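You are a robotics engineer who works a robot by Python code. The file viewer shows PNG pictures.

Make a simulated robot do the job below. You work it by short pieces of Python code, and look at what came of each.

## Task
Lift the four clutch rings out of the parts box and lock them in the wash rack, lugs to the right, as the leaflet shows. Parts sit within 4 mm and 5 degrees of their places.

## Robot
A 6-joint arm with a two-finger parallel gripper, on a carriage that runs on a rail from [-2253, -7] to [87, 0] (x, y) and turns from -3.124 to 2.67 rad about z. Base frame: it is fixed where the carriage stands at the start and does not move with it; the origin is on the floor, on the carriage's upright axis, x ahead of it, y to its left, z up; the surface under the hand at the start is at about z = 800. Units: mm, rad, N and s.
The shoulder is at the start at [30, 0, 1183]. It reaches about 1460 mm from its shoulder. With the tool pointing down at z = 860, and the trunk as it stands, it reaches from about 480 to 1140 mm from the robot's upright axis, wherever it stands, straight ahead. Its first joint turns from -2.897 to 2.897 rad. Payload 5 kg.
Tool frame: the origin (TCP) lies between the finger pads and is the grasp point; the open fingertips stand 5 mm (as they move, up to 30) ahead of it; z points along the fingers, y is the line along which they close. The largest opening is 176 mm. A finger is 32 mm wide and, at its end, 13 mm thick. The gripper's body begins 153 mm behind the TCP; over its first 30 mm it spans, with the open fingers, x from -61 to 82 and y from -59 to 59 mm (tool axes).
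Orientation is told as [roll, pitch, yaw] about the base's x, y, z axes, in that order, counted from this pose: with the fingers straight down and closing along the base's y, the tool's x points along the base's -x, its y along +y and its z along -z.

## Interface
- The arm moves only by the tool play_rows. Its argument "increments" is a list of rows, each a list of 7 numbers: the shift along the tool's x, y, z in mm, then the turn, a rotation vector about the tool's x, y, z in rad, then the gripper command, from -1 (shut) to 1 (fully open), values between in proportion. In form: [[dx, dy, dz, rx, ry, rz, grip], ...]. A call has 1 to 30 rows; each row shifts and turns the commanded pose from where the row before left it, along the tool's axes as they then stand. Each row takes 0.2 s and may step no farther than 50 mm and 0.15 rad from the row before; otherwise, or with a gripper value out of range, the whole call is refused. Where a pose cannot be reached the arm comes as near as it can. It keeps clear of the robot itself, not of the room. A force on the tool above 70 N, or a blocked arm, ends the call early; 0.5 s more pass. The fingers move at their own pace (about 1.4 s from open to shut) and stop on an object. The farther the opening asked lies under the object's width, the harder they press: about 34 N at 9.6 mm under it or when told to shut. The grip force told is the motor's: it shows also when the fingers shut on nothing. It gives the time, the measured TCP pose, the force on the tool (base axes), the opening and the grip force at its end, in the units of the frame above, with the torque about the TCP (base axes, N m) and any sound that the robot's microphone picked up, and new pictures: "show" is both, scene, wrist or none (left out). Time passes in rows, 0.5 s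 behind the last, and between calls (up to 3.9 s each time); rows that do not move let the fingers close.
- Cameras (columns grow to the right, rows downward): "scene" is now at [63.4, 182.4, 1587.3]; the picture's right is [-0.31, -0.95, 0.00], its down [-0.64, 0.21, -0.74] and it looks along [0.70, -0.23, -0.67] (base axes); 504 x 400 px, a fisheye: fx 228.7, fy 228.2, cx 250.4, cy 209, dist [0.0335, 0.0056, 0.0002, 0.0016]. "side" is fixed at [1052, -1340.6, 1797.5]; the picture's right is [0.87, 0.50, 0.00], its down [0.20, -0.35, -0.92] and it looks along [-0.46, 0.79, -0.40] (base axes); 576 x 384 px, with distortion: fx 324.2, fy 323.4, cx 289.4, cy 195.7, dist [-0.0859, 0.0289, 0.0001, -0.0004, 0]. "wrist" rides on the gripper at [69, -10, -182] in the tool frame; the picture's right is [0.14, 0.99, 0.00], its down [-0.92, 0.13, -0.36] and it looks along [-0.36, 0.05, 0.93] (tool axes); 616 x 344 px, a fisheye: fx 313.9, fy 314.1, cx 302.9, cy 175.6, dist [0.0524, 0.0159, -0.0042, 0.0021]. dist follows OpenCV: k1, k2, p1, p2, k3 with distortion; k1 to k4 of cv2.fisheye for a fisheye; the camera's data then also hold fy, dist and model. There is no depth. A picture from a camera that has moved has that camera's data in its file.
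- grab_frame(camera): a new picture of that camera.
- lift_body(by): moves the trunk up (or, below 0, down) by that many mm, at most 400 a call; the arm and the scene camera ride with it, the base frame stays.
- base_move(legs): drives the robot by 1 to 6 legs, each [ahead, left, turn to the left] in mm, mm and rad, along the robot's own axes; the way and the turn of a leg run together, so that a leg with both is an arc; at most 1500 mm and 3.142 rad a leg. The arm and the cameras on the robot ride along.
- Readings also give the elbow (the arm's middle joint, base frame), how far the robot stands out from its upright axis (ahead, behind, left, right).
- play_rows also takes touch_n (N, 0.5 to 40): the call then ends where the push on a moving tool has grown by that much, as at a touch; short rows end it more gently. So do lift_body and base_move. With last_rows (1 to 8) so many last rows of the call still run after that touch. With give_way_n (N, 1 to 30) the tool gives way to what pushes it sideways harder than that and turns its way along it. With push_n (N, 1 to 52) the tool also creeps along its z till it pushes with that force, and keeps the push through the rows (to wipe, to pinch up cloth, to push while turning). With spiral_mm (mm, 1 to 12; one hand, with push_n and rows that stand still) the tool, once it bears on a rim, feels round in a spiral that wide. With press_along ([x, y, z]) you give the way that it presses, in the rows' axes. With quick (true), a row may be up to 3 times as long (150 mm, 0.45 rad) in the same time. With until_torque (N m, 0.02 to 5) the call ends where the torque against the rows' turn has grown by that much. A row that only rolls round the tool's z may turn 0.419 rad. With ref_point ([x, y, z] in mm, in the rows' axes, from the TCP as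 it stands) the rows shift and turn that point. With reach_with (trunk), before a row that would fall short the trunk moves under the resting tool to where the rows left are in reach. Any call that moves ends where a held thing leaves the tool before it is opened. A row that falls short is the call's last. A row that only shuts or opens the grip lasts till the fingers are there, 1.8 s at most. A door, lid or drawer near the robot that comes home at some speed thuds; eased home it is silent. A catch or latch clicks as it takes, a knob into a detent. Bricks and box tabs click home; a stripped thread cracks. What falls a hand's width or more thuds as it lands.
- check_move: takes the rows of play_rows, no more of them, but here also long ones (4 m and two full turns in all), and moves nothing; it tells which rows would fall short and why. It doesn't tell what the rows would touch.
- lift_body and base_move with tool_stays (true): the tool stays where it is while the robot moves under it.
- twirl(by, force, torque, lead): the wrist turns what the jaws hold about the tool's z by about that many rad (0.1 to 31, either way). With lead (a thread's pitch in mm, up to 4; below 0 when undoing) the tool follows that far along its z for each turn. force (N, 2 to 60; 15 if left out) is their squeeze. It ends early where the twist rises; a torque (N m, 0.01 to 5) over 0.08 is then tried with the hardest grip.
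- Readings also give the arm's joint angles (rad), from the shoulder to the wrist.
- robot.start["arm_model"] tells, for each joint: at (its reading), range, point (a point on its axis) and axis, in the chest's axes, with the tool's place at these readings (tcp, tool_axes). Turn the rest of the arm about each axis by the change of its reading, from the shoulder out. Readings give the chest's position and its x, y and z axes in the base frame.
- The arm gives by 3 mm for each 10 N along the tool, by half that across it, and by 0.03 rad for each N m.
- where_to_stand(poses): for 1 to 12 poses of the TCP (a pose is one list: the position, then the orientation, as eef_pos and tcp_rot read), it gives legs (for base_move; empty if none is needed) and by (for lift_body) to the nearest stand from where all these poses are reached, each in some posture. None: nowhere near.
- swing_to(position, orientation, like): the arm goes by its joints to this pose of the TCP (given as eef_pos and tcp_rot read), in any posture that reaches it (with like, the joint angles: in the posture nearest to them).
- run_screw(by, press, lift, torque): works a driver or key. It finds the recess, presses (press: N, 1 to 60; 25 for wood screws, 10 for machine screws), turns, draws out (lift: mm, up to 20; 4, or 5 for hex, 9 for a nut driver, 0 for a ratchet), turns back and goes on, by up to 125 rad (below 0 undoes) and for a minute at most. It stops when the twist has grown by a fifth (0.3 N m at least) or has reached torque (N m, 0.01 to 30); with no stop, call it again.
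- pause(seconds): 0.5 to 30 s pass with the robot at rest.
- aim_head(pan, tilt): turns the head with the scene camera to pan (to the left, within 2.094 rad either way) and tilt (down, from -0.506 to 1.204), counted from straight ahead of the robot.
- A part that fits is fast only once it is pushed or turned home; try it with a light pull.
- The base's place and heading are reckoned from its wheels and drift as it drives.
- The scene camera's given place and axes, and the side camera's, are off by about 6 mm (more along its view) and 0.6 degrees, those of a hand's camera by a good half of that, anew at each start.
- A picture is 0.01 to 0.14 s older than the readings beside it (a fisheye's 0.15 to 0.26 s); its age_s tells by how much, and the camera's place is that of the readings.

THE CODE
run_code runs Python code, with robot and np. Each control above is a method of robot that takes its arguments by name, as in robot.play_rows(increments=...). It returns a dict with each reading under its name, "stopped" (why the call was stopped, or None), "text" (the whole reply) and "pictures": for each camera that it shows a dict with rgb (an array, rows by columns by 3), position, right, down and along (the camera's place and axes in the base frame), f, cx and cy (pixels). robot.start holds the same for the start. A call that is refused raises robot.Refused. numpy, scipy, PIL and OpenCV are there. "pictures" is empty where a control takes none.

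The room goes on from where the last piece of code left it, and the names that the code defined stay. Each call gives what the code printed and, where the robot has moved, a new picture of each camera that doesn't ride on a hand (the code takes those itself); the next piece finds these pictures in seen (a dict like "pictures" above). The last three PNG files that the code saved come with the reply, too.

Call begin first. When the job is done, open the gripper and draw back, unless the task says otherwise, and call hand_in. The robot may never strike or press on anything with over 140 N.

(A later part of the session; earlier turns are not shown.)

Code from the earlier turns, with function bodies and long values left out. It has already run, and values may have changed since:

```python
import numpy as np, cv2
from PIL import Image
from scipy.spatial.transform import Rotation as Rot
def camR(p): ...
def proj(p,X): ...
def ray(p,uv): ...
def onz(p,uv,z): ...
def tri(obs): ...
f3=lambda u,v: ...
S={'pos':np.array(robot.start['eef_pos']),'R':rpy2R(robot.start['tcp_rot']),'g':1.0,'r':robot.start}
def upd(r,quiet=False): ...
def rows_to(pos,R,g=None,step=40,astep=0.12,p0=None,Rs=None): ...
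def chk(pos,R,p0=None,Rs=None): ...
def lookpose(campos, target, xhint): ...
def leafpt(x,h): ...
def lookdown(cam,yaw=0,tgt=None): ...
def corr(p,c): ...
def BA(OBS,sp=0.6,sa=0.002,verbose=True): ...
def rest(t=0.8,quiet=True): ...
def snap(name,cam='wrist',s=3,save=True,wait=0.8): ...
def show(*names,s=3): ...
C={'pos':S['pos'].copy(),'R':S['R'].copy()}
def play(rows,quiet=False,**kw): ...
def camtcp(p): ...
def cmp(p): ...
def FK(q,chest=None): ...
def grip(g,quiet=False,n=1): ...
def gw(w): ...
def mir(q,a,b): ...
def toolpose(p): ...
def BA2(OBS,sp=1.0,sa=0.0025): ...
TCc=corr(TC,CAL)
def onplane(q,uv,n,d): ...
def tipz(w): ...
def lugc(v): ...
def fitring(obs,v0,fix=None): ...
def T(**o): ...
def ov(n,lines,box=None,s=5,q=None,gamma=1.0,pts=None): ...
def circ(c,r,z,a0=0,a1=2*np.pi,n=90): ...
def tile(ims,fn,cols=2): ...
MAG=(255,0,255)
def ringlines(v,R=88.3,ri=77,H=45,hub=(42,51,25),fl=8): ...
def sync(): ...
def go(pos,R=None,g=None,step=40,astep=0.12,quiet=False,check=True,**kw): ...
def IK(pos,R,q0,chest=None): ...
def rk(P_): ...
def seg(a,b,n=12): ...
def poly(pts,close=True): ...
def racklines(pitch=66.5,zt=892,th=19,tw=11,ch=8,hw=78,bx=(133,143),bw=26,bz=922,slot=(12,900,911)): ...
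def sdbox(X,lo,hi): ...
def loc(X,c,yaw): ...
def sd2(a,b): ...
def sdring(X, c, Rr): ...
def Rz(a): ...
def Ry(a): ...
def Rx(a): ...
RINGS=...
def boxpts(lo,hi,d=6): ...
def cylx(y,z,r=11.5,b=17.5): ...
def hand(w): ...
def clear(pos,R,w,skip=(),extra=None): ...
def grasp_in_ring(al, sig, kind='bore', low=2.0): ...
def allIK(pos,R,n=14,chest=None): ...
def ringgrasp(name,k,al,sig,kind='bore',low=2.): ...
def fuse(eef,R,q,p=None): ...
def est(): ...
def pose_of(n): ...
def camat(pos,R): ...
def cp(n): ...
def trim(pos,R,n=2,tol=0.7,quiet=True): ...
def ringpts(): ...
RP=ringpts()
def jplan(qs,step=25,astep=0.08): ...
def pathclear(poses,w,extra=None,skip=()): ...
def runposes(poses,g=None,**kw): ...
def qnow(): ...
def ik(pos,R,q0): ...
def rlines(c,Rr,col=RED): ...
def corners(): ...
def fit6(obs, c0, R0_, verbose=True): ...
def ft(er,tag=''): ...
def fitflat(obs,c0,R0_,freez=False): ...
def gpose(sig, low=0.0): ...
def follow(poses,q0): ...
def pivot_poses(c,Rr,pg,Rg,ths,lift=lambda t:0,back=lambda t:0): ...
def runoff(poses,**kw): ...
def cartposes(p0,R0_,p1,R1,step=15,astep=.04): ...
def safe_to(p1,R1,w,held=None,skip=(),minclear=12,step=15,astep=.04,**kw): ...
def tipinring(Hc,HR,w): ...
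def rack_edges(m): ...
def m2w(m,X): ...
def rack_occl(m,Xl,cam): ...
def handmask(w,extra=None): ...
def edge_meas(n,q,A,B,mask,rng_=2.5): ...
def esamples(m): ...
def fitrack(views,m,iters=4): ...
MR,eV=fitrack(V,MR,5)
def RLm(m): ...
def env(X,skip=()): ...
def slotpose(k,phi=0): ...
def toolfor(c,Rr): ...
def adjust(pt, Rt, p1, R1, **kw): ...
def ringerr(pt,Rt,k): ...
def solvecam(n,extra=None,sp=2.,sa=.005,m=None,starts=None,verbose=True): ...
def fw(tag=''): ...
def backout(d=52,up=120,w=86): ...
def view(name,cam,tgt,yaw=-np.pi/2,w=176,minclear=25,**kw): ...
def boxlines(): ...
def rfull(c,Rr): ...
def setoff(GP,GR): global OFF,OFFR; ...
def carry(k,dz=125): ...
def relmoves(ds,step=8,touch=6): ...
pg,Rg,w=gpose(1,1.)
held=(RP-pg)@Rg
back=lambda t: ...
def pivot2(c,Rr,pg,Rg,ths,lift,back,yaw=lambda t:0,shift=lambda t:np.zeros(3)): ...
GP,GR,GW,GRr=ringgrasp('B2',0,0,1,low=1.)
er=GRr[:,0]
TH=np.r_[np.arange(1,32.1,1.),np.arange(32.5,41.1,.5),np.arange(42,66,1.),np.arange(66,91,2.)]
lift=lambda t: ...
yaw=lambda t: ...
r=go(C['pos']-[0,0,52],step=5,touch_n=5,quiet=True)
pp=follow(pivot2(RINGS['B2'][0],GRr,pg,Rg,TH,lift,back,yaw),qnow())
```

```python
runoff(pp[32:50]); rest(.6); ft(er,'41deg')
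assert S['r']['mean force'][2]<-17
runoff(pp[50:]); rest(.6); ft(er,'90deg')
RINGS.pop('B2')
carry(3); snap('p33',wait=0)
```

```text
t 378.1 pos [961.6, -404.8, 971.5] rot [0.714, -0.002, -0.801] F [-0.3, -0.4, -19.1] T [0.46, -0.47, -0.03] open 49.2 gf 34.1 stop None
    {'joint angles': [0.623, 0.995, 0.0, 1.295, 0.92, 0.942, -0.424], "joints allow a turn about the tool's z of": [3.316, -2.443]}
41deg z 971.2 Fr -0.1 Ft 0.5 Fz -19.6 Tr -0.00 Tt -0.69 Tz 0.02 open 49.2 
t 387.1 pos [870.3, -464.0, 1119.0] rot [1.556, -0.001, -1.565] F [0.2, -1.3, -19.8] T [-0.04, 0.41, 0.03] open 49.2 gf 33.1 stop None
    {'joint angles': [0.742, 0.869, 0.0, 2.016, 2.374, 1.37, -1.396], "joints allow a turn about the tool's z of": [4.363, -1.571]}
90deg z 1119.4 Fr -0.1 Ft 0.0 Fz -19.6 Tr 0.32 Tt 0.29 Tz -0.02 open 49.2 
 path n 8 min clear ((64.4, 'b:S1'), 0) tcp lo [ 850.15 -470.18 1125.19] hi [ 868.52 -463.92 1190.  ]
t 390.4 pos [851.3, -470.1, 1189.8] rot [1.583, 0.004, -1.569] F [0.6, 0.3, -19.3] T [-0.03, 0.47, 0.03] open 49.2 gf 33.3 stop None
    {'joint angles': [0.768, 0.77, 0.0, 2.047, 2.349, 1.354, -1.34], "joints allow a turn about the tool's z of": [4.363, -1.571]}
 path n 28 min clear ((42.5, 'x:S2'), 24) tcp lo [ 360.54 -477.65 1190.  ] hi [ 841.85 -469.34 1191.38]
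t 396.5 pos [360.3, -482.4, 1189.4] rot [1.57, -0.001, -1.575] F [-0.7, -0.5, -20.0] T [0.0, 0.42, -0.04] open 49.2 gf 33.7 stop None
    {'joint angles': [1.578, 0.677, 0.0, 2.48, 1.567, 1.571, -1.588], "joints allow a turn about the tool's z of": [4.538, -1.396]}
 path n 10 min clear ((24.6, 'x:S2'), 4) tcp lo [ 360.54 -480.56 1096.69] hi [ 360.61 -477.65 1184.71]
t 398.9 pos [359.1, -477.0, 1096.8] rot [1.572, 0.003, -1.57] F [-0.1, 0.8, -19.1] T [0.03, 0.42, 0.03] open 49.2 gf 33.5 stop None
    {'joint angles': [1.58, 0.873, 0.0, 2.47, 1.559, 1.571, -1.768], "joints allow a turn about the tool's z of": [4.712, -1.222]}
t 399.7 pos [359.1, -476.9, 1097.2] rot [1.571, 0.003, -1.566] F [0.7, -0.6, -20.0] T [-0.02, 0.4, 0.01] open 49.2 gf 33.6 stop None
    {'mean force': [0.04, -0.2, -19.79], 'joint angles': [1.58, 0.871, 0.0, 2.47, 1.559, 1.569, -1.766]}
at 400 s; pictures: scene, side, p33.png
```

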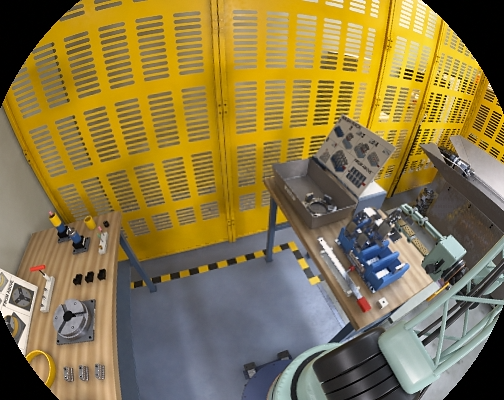

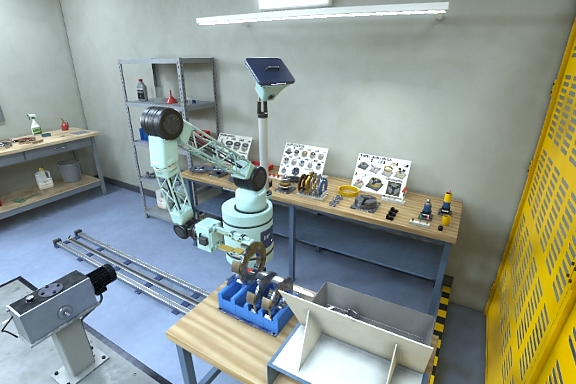

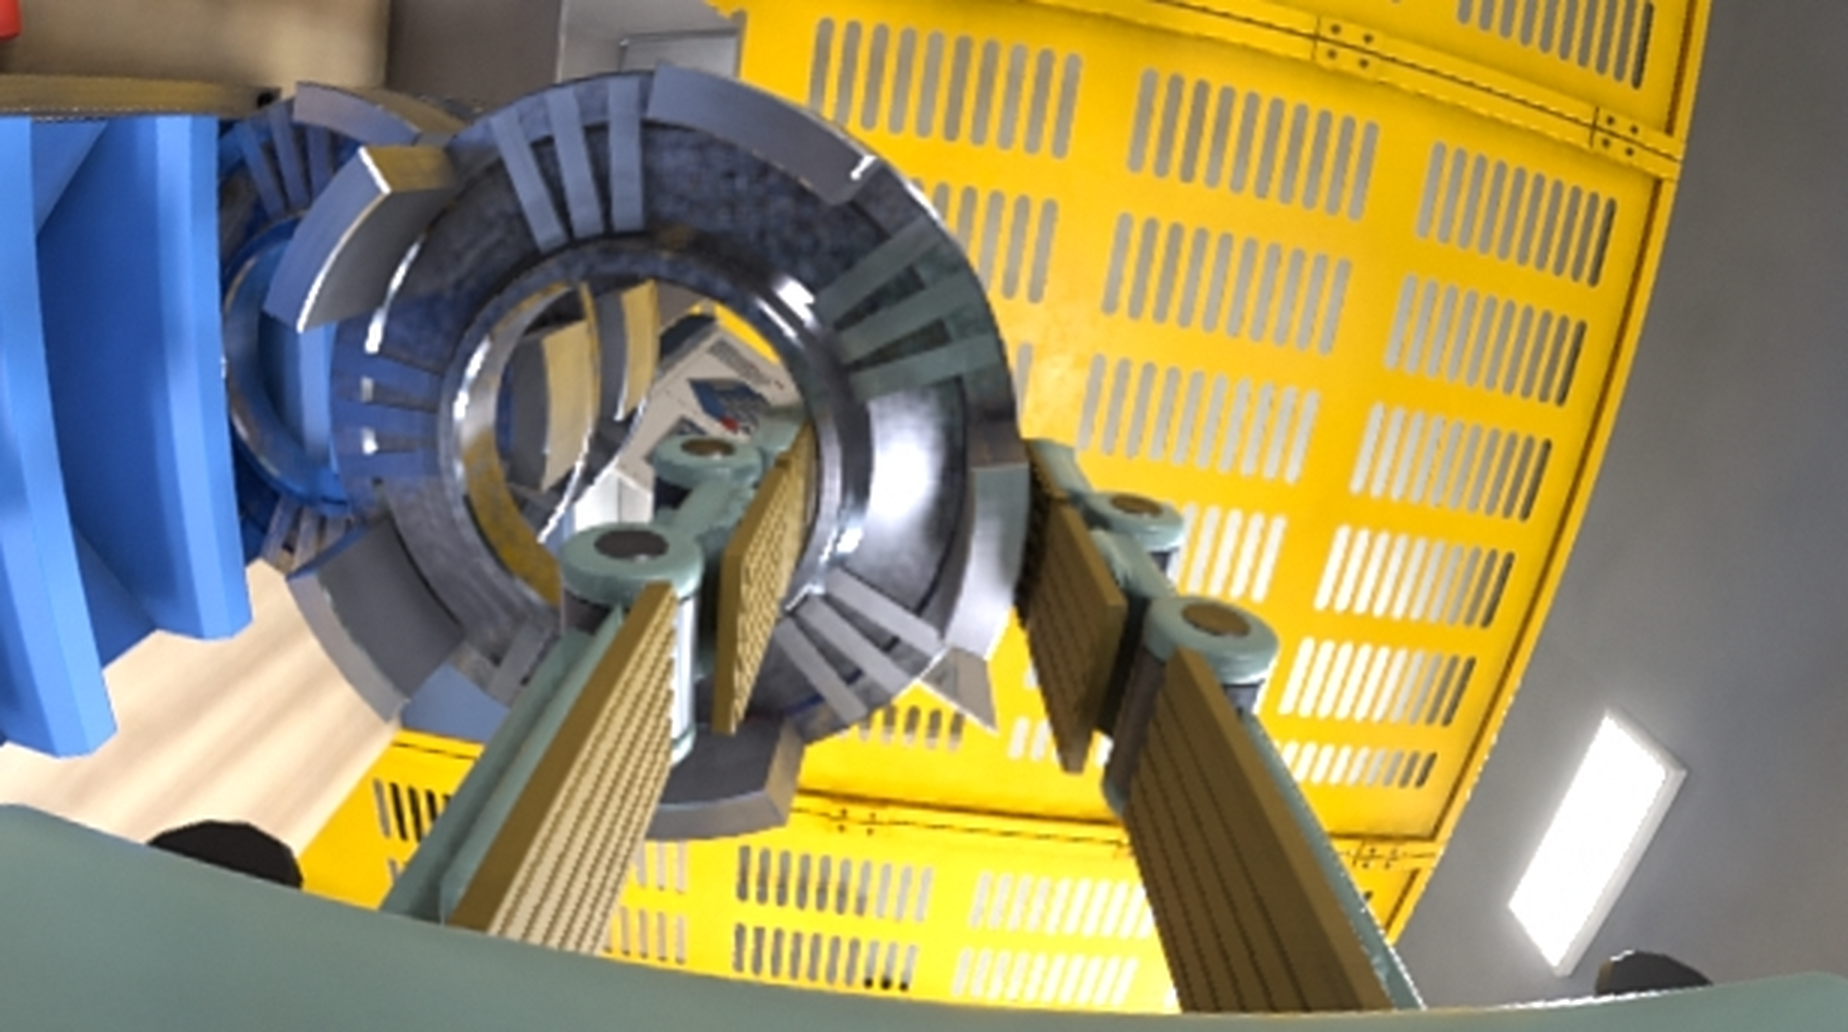

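```python
Hc,HR=fit6([(TCc,[(660,62),(871,154),(648,117),(363,147),(265,311),(388,191),(301,331),(286,579),(388,724),(319,569),(405,701),(784,823),(768,792),(1027,463),(987,657),(972,466),(946,644)])],-Rg.T@pg,Rg.T)
print(tipinring(Hc,HR,49)); held=RP@HR.T+Hc
def hookpose(k,dz,pit,w,tiph=4.5,dx=0):
    # lower pad touches the bore top at h=20; pad leaning pit deg (body up)
    c,Rr=slotpose(k); R=Rot.from_rotvec(Rr[:,1]*np.radians(pit)).as_matrix()@Rr@Rg
    hook=c+Rr@np.array([39.8,0,20])+[dx,0,dz]; ht=np.array([0,-w/2,tipz(w)-(20-tiph)])
    return hook-R@ht,R
print(hookpose(3,0,10,60)[1])
for k in(3,4):
    if k==4: RINGS['S3']=slotpose(3)
    for pit,w_ in((3,60),(8,62),(12,66),(16,70),(20,76),(25,84),(30,90)):
        p,R=hookpose(k,-1,pit,w_); F,B=hand(w_); U=F[F[:,1]>0]@R.T+p
        print(k,pit,w_,clear(p,R,w_)[:2],'upper vs own ring %.1f'%sdring(U,*slotpose(k)).min(),'backout',[clear(p-R[:,2]*d,R,w_)[0] for d in(12,24)])
RINGS.pop('S3')
c,Rr=slotpose(3)
q,pt,Rt=solvecam('p33',held); ringerr(pt,Rt,3)
p1,R1=toolfor(c+[0,0,82],Rr); adjust(pt,Rt,p1,R1,step=8,astep=.02,quiet=True)
snap('p34',save=False,wait=1.2); q,pt,Rt=solvecam('p34',held); ringerr(pt,Rt,3)
Image.fromarray(ov('p34',RLm(MR)+rlines(pt+Rt@Hc,Rt@HR,MAG),q=q,box=(0,0,380,320),s=3,gamma=.8)).save('o1.png')
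```

```text
fit d [-0.01 -0.82  5.33] rot(ring axes) deg [-0.01 -2.2  -0.43] rms 0.56 max 1.27
[[ 40.33 -15.69   4.79]
 [ 40.1   16.31   4.79]
 [ 89.3  -15.33   2.9 ]
 [ 89.06  16.67   2.91]]
[[-0.    0.17  0.98]
 [ 1.    0.    0.  ]
 [-0.    0.98 -0.17]]
3 3 60 [(1.5, 'f:brk'), (27.9, 'f:S2')] upper vs own ring 9.9 backout [(0.6, 'f:brk'), (-0.2, 'f:brk')]
3 8 62 [(9.7, 'f:brk'), (23.0, 'f:S2')] upper vs own ring 10.6 backout [(9.1, 'f:brk'), (9.0, 'f:brk')]
3 12 66 [(15.9, 'f:brk'), (19.9, 'f:S2')] upper vs own ring 13.8 backout [(14.8, 'f:brk'), (16.4, 'f:brk')]
3 16 70 [(17.3, 'f:S2'), (22.7, 'f:brk')] upper vs own ring 17.3 backout [(21.1, 'f:brk'), (23.6, 'f:brk')]
3 20 76 [(17.4, 'f:S2'), (28.0, 'f:brk')] upper vs own ring 23.0 backout [(26.0, 'f:S2'), (30.8, 'f:brk')]
3 25 84 [(20.4, 'f:S2'), (34.5, 'f:brk')] upper vs own ring 31.0 backout [(26.1, 'f:S2'), (34.9, 'f:S2')]
3 30 90 [(21.0, 'f:S2'), (40.8, 'f:rack')] upper vs own ring 37.4 backout [(27.0, 'f:S2'), (33.7, 'f:S2')]
4 3 60 [(-0.5, 'f:brk'), (27.9, 'f:S3')] upper vs own ring 9.9 backout [(-0.3, 'f:brk'), (5.2, 'f:brk')]
4 8 62 [(1.2, 'f:brk'), (23.0, 'f:S3')] upper vs own ring 10.6 backout [(3.1, 'f:brk'), (9.2, 'f:brk')]
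4 12 66 [(3.5, 'f:brk'), (19.9, 'f:S3')] upper vs own ring 13.8 backout [(6.0, 'f:brk'), (12.6, 'f:brk')]
4 16 70 [(5.7, 'f:brk'), (17.3, 'f:S3')] upper vs own ring 17.3 backout [(9.0, 'f:brk'), (16.0, 'f:brk')]
4 20 76 [(7.9, 'f:brk'), (17.4, 'f:S3')] upper vs own ring 23.0 backout [(12.2, 'f:brk'), (19.4, 'f:brk')]
4 25 84 [(10.8, 'f:brk'), (20.4, 'f:S3')] upper vs own ring 31.0 backout [(16.2, 'f:brk'), (23.1, 'f:brk')]
4 30 90 [(13.9, 'f:brk'), (21.0, 'f:S3')] upper vs own ring 37.4 backout [(20.2, 'f:brk'), (24.5, 'f:brk')]
p33 score 89 n 103 med 0.16 tool corr [-1.85  0.37 -3.21] [ 2.57  2.81 -1.06]
ring centre err [  2.02   2.62 122.45] rot deg [ 0.71 -2.02  0.03]
p34 score 76 n 100 med 0.21 tool corr [-3.32  1.35 -2.92] [-0.2  -7.16 -3.81]
ring centre err [-2.05 -0.69 81.71] rot deg [-0.22 -0.46 -0.07]
at 402 s; pictures: scene, side, o1.png
```

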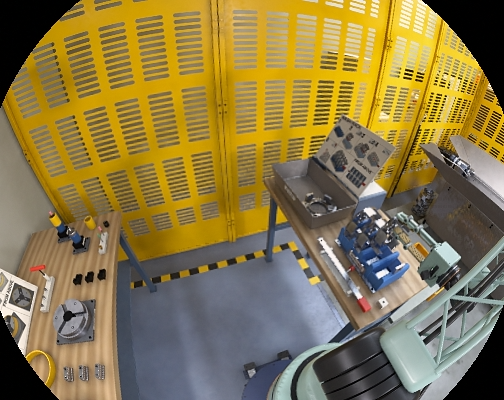

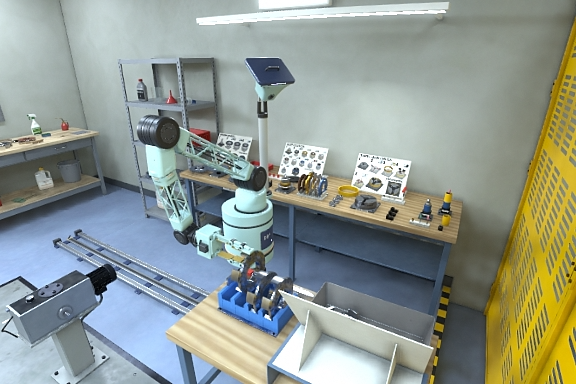

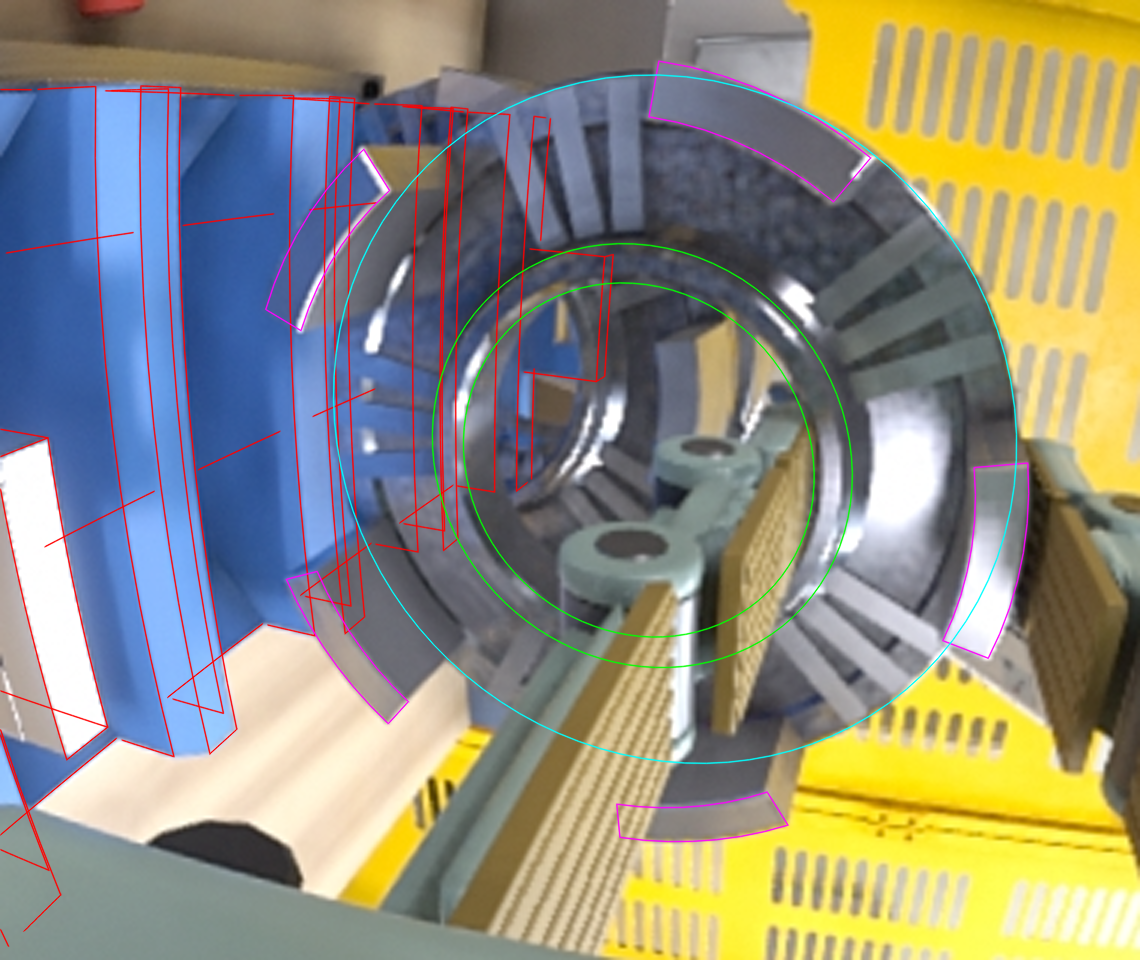

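```python
go(C['pos']+[1.6,.5,-3.7],step=3,quiet=True)
for dz in(20,19,19):
    r=go(C['pos']-[0,0,dz],step=3,touch_n=8,quiet=True); rest(.6); fw()
    assert not r['stopped']
snap('p35',save=False,wait=.5); q,pt,Rt=solvecam('p35',held); ringerr(pt,Rt,3)
def lean(dpit,w,tiph=4.5,n=None):
    ht=np.array([0,-w/2,tipz(w)-(20-tiph)]); hook=C['pos']+C['R']@ht; ax=slotpose(1)[1][:,1]
    n=n or int(abs(dpit))+1; R0_=C['R'].copy(); poses=[]
    for t in np.arange(1,n+1)/n:
        R=Rot.from_rotvec(ax*np.radians(dpit*t)).as_matrix()@R0_; poses.append((hook-R@ht,R,None))
    return runposes(poses)
play([[0,0,.1,0,0,0,gw(w_)] for w_ in [50,54,58,62]],quiet=True); rest(.6); fw()
lean(7.5,64); rest(.6); fw()
for i in range(12):
    go(C['pos']-[0,0,2],step=1,quiet=True,check=False); rest(.5); fw()
    if S['r']['mean force'][2]>-1.5: break
snap('p36',wait=0)
```

```text
pos [ 360.3  -478.14 1035.14] F [0.45, -0.08, -19.7] T [-0.01, 0.39, -0.01] open 49.0 
 pos [ 360.15 -477.11 1015.4 ] F [0.34, 0.12, -19.74] T [0.01, 0.43, 0.0] open 49.0 
 pos [ 360.93 -477.58  997.29] F [-0.19, -0.03, -19.19] T [0.04, 0.42, 0.03] open 49.0 
p35 score 48 n 61 med 0.21 tool corr [-1.6   1.11 -2.49] [-6.14 -0.39 -1.64]
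ring centre err [ 1.71  0.17 21.56] rot deg [-0.55 -0.07 -0.01]
 pos [ 361.72 -476.05  994.4 ] F [0.2, -0.14, -19.59] T [0.03, 0.34, 0.01] open 65.0 
t 414.6 pos [366.3, -479.3, 993.7] rot [1.397, -0.009, -1.567] F [0.8, -0.6, -19.7] T [0.0, 0.08, 0.1] open 63.9 gf 9.7 stop None
    {'joint angles': [1.555, 0.962, 0.0, 2.442, 1.628, 1.407, -1.848], "joints allow a turn about the tool's z of": [4.712, -1.047]}
 pos [ 366.77 -478.44  994.51] F [1.02, 0.29, -19.36] T [0.04, 0.09, 0.0] open 64.5 
 pos [ 366.02 -478.69  992.92] F [1.41, -0.17, -19.56] T [-0.01, 0.09, 0.06] open 63.9 
 pos [ 365.79 -478.89  991.04] F [1.08, 0.25, -19.42] T [-0.03, 0.08, 0.0] open 64.6 
 pos [ 365.7  -479.    989.21] F [1.29, 0.47, -20.26] T [-0.04, 0.08, 0.03] open 64.6 
 pos [ 366.99 -478.54  987.57] F [1.4, -0.07, -19.46] T [-0.01, 0.08, -0.01] open 63.9 
 pos [ 367.17 -478.06  985.66] F [1.01, 1.87, -15.82] T [-0.02, 0.05, -0.01] open 63.4 
 pos [ 366.07 -477.16  984.36] F [0.22, 3.84, -13.54] T [0.06, 0.05, 0.02] open 63.2 
 pos [ 366.15 -477.43  983.59] F [0.24, 0.79, -6.98] T [0.04, 0.03, 0.04] open 62.4 
 pos [ 365.53 -476.2   982.02] F [-0.24, 0.03, -1.98] T [-0.02, 0.04, 0.0] open 62.4 
 pos [ 365.58 -478.8   980.02] F [0.22, -0.27, -0.1] T [0.0, -0.01, -0.03] open 62.0
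at 427 s; pictures: scene, side, p36.png
```

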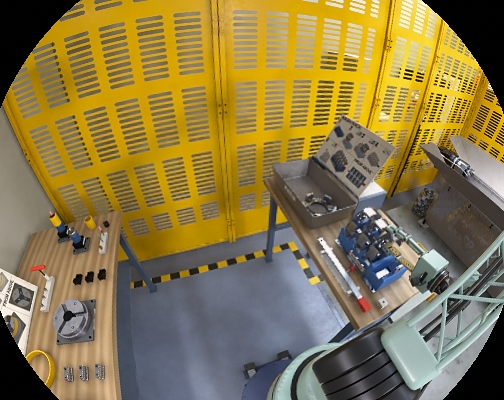

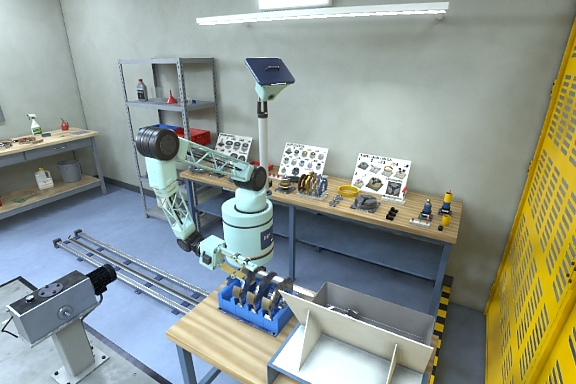

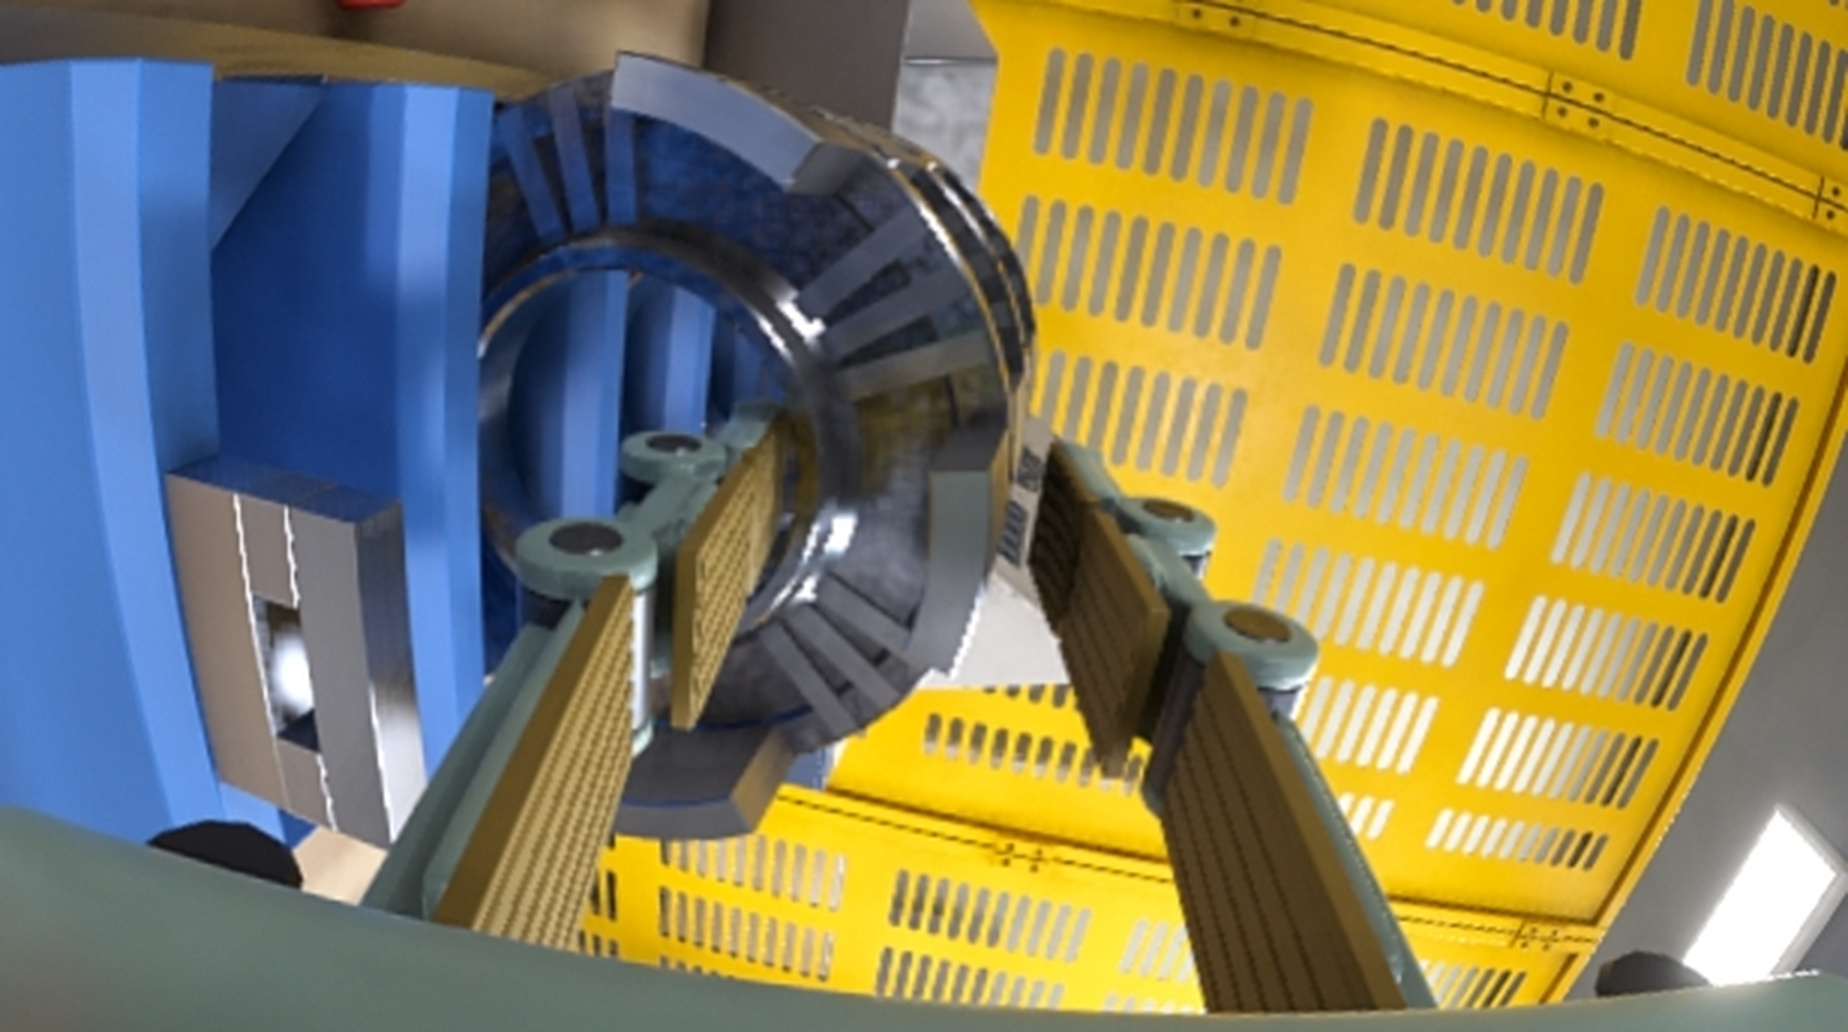

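```python
RINGS['S3']=slotpose(3)
q,pt,Rt=solvecam('p36')
z=Rt[:,2]; ds=[-z*22-[0,0,1],-z*28+[0,0,14],-z*52+[0,0,18]]
for d in ds: print(clear(pt+d,Rt,62)[:3])
relmoves(ds)
go(C['pos']+[-4,0,100],step=25,quiet=True)
view('v7',[400,-440,1270],[410,-470,900])
view('v8',[760,-400,1200],[760,-420,830])
```

```text
p36 score 53 n 71 med 0.27 tool corr [-1.8   0.63 -2.55] [ 1.36 -5.34 -4.37]
[(3.8, 'f:S3'), (7.7, 'f:brk'), (36.9, 'f:rack')]
[(9.0, 'f:S3'), (23.7, 'f:brk'), (52.1, 'f:S2')]
[(18.2, 'f:S3'), (30.4, 'f:brk'), (60.9, 'f:rack')]
 pos [ 344.46 -478.78  982.09] F [-1.5, 0.3, -0.1] T [0.03, -0.04, 0.03] open 62.0 
 pos [ 340.27 -478.6   997.42] F [0.4, -0.2, 1.0] T [-0.02, -0.01, -0.03] open 62.0 
 pos [ 314.87 -476.49 1005.97] F [-0.5, 0.9, 0.6] T [-0.02, -0.01, -0.05] open 62.0 
 path n 20 min clear ((49.6, 'f:S3'), 0) tcp lo [ 315.56 -475.46 1074.58] hi [ 404.97 -452.6  1104.84]
t 437.0 pos [404.7, -454.2, 1073.7] rot [-0.015, 0.286, -1.557] F [0.9, 0.1, -0.1] T [-0.07, 0.01, -0.01] open 175.9 gf 0.0 stop None
    {'joint angles': [0.965, 0.485, 0.0, 1.993, 0.183, 0.92, 0.461], "joints allow a turn about the tool's z of": [2.443, -3.316]}
 path n 14 min clear ((35.8, 'f:S1'), 8) tcp lo [ 419.3  -451.99 1004.24] hi [ 759.69 -407.35 1072.04]
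t 441.5 pos [759.8, -408.8, 1001.4] rot [-0.062, 0.317, -1.575] F [0.2, -0.1, -0.5] T [-0.01, -0.03, -0.01] open 175.9 gf 0.1 stop None
    {'joint angles': [0.599, 0.843, 0.0, 1.415, 0.248, 1.129, 0.833], "joints allow a turn about the tool's z of": [2.094, -3.84]}
at 443 s; pictures: scene, side, v7.png, v8.png
```

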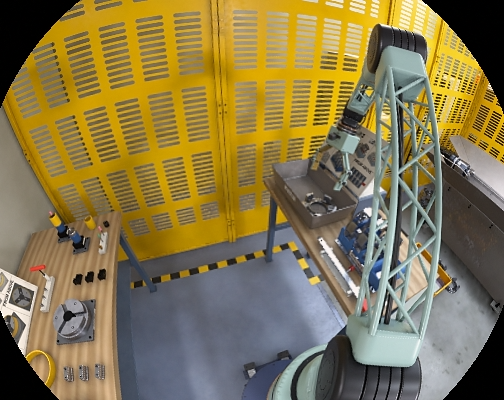

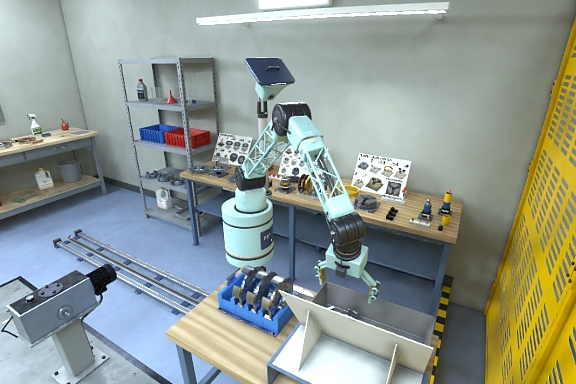

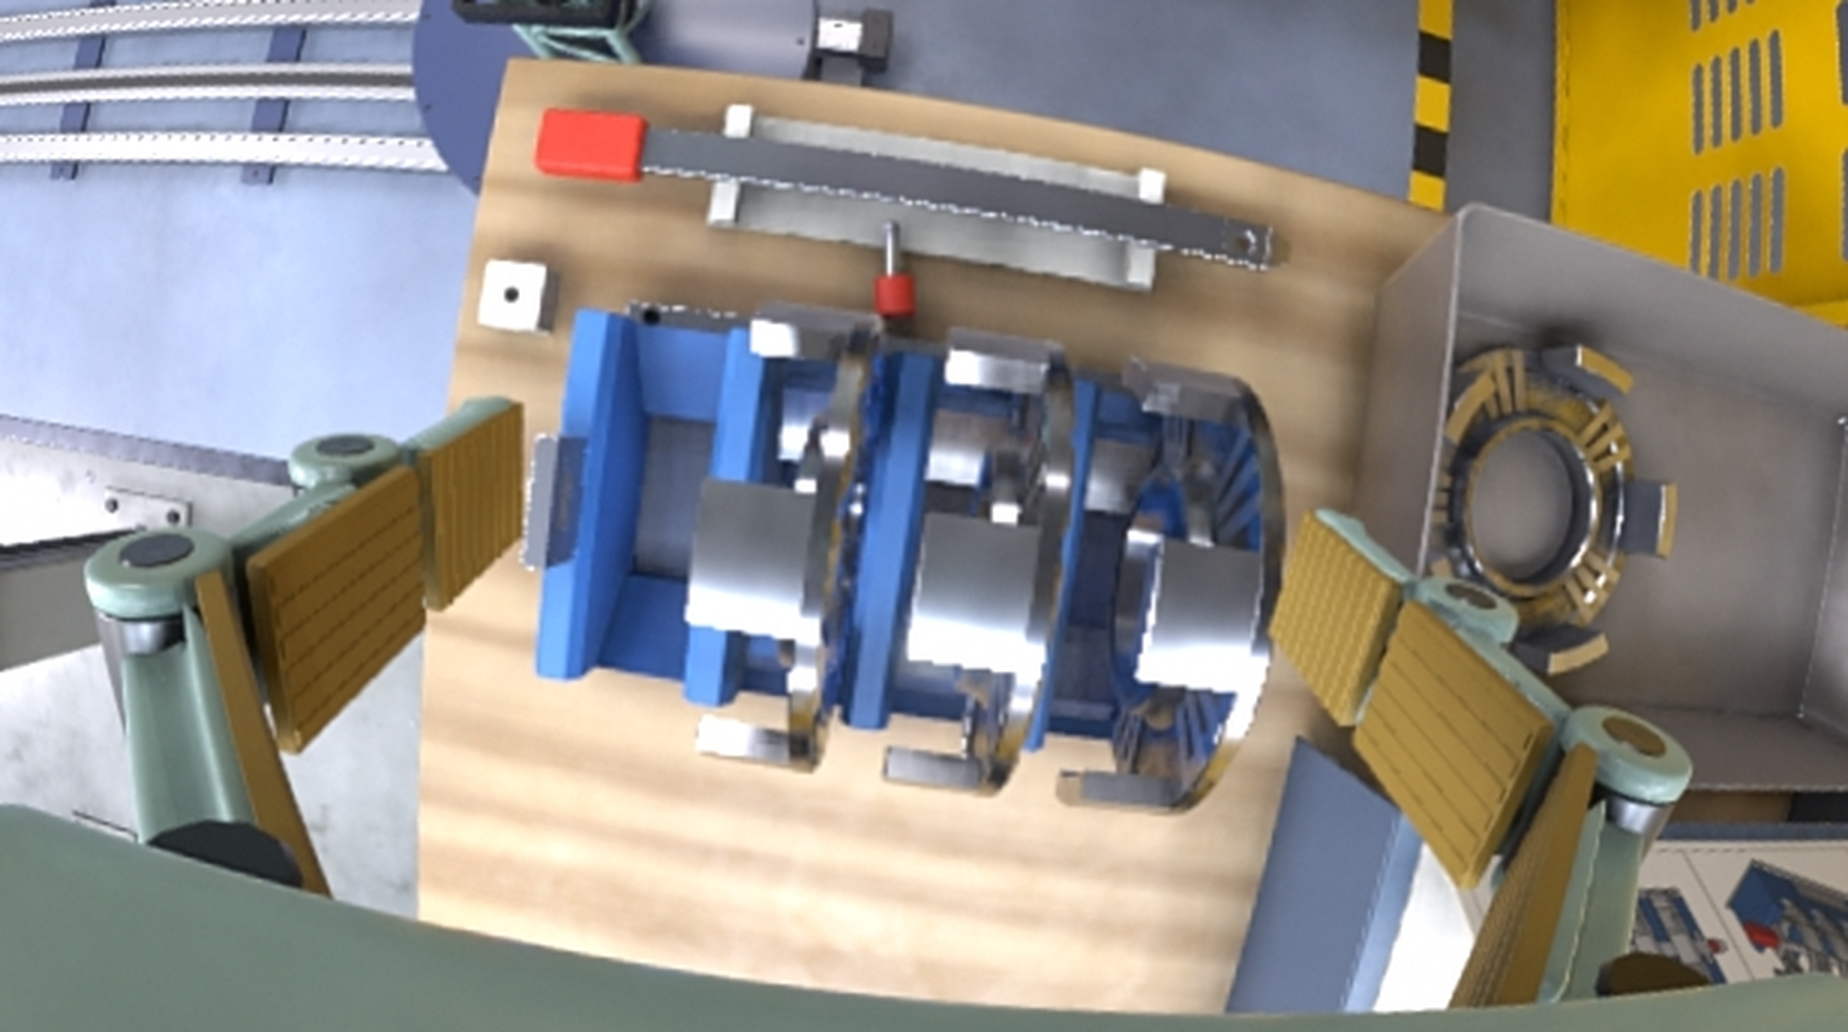

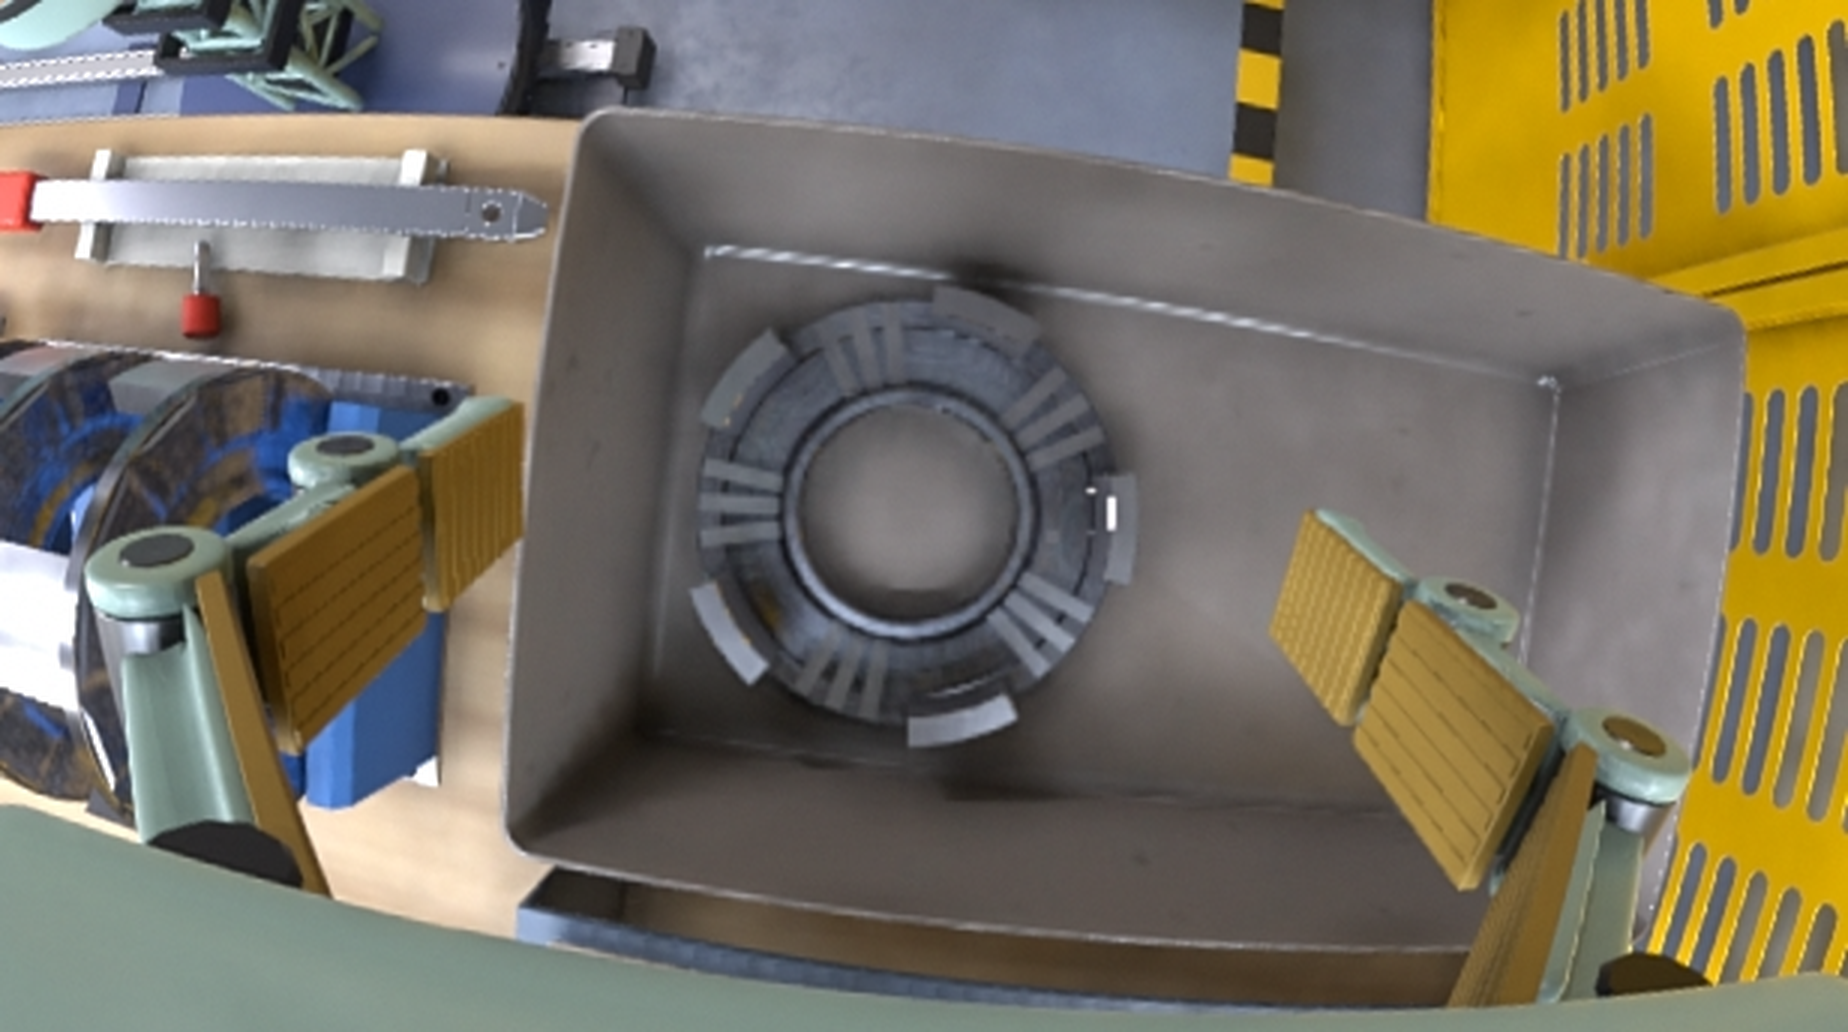

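```python
RINGS['A2']=fitflat([(cp('v8'),[(937,285),(1044,331),(1135,474),(1130,585),(1018,718),(908,746),(751,685),(691,592),(700,419),(770,327)])],*RINGS['A2'])
GP,GR,GW,GRr=ringgrasp('A2',0,0,1,low=1.); er=GRr[:,0]
pg,Rg,w=gpose(1,1.); held=(RP-pg)@Rg
lift=lambda t:np.interp(t,[0,3,32,38,41,50,66,90],[0,7,7,20,45,85,130,165]); yaw=lambda t:np.interp(t,[0,42,68,90],[0,0,-5,-5]); back=lambda t:np.interp(t,[0,4,34,45,90],[0,0,22,32,90])
pp=follow(pivot2(RINGS['A2'][0],GRr,pg,Rg,TH,lift,back,yaw),ik(GP,GR,qnow())); print(len(pp),len(TH))
for t,(p,R,q) in list(zip(TH,pp))[4::6]: print(t,p,q,clear(p,R,49,('A2','table'),held[(held@R.T+p)[:,2]>820])[:2])
safe_to(GP+[0,0,170],GR,176,step=25,astep=.07); grip(gw(GW+12),True)
safe_to(GP+[0,0,60],GR,GW+12,step=20,minclear=8); trim(GP+[0,0,60],GR,n=1); snap('p40',save=False)
Image.fromarray(ov('p40',boxlines()+rlines(*RINGS['A2']),box=(80,0,520,330),s=3,gamma=.7)).save('o1.png')
```

```text
fit [ 757.3  -410.72  804.53] spin 5.0 rms 0.49 max 0.96
87 87
5.0 [ 818.21 -405.35  855.63] [0.49 0.93 0.   1.58 0.09 0.57 0.91] [(15.4, 'x:box'), (18.5, 'f:box')]
11.0 [ 817.19 -405.44  870.9 ] [0.52 0.88 0.   1.66 0.25 0.45 0.75] [(16.1, 'x:box'), (30.3, 'f:box')]
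17.0 [ 814.61 -405.67  885.52] [0.54 0.85 0.   1.74 0.52 0.36 0.47] [(16.1, 'x:box'), (41.9, 'f:box')]
23.0 [ 810.55 -406.03  899.33] [0.57 0.82 0.   1.81 0.93 0.3  0.04] [(16.6, 'x:box'), (53.1, 'f:box')]
29.0 [ 805.09 -406.51  912.18] [ 0.6   0.8   0.    1.89  1.41  0.32 -0.45] [(16.3, 'x:box'), (59.0, 'x:stand')]
33.5 [ 800.15 -406.95  924.35] [ 0.63  0.78  0.    1.94  1.68  0.37 -0.74] [(17.1, 'x:box'), (58.7, 'x:stand')]
36.5 [ 796.92 -407.23  936.42] [ 0.64  0.77  0.    1.97  1.8   0.42 -0.87] [(17.3, 'x:box'), (58.5, 'x:stand')]
39.5 [ 793.49 -407.53  957.43] [ 0.66  0.75  0.    2.    1.86  0.47 -0.95] [(30.7, 'x:box'), (58.5, 'x:stand')]
44.0 [ 787.87 -408.19  990.53] [ 0.68  0.71  0.    2.04  1.94  0.54 -1.03] [(36.6, 'x:box'), (59.5, 'x:stand')]
50.0 [ 781.44 -409.06 1025.65] [ 0.71  0.68  0.    2.1   2.05  0.65 -1.14] [(47.4, 'x:box'), (63.6, 'x:stand')]
56.0 [ 774.57 -409.67 1049.49] [ 0.73  0.67  0.    2.15  2.15  0.77 -1.24] [(57.7, 'x:box'), (70.6, 'x:stand')]
62.0 [ 767.03 -410.03 1071.76] [ 0.76  0.66  0.    2.2   2.23  0.9  -1.32] [(69.7, 'x:box'), (79.8, 'x:stand')]
70.0 [ 756.25 -410.17 1093.5 ] [ 0.78  0.68  0.    2.26  2.29  1.08 -1.41] [(82.2, 'x:box'), (90.5, 'x:stand')]
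82.0 [ 739.39 -410.39 1112.39] [ 0.83  0.76  0.    2.31  2.3   1.38 -1.51] [(84.7, 'b:S1'), (93.3, 'b:S2')]
 path n 8 min clear ((96.7, 'f:box'), 0) tcp lo [ 765.01 -406.85 1002.74] hi [ 820.75 -405.13 1005.53]
t 444.7 pos [817.6, -406.2, 1004.6] rot [-0.006, 0.003, -1.489] F [-0.3, 0.4, -1.1] T [0.07, -0.02, -0.02] open 175.9 gf 0.0 stop None
    {'joint angles': [0.476, 0.801, 0.0, 1.459, 0.0, 0.888, 1.014], "joints allow a turn about the tool's z of": [1.92, -4.014]}
 path n 9 min clear ((18.2, 'f:A2'), 8) tcp lo [ 820.21 -405.71  895.53] hi [ 820.75 -405.13  997.88]
t 448.3 pos [818.5, -405.1, 896.0] rot [-0.003, 0.003, -1.48] F [-0.5, -0.2, 0.3] T [-0.02, -0.04, -0.04] open 60.3 gf 0.1 stop None
    {'joint angles': [0.473, 0.908, 0.0, 1.499, 0.0, 0.738, 1.007], "joints allow a turn about the tool's z of": [1.92, -4.014]}
  trim err [ 0.6   0.03 -1.92] [ 0.54  1.54 -2.65]
at 451 s; pictures: scene, side, o1.png
```

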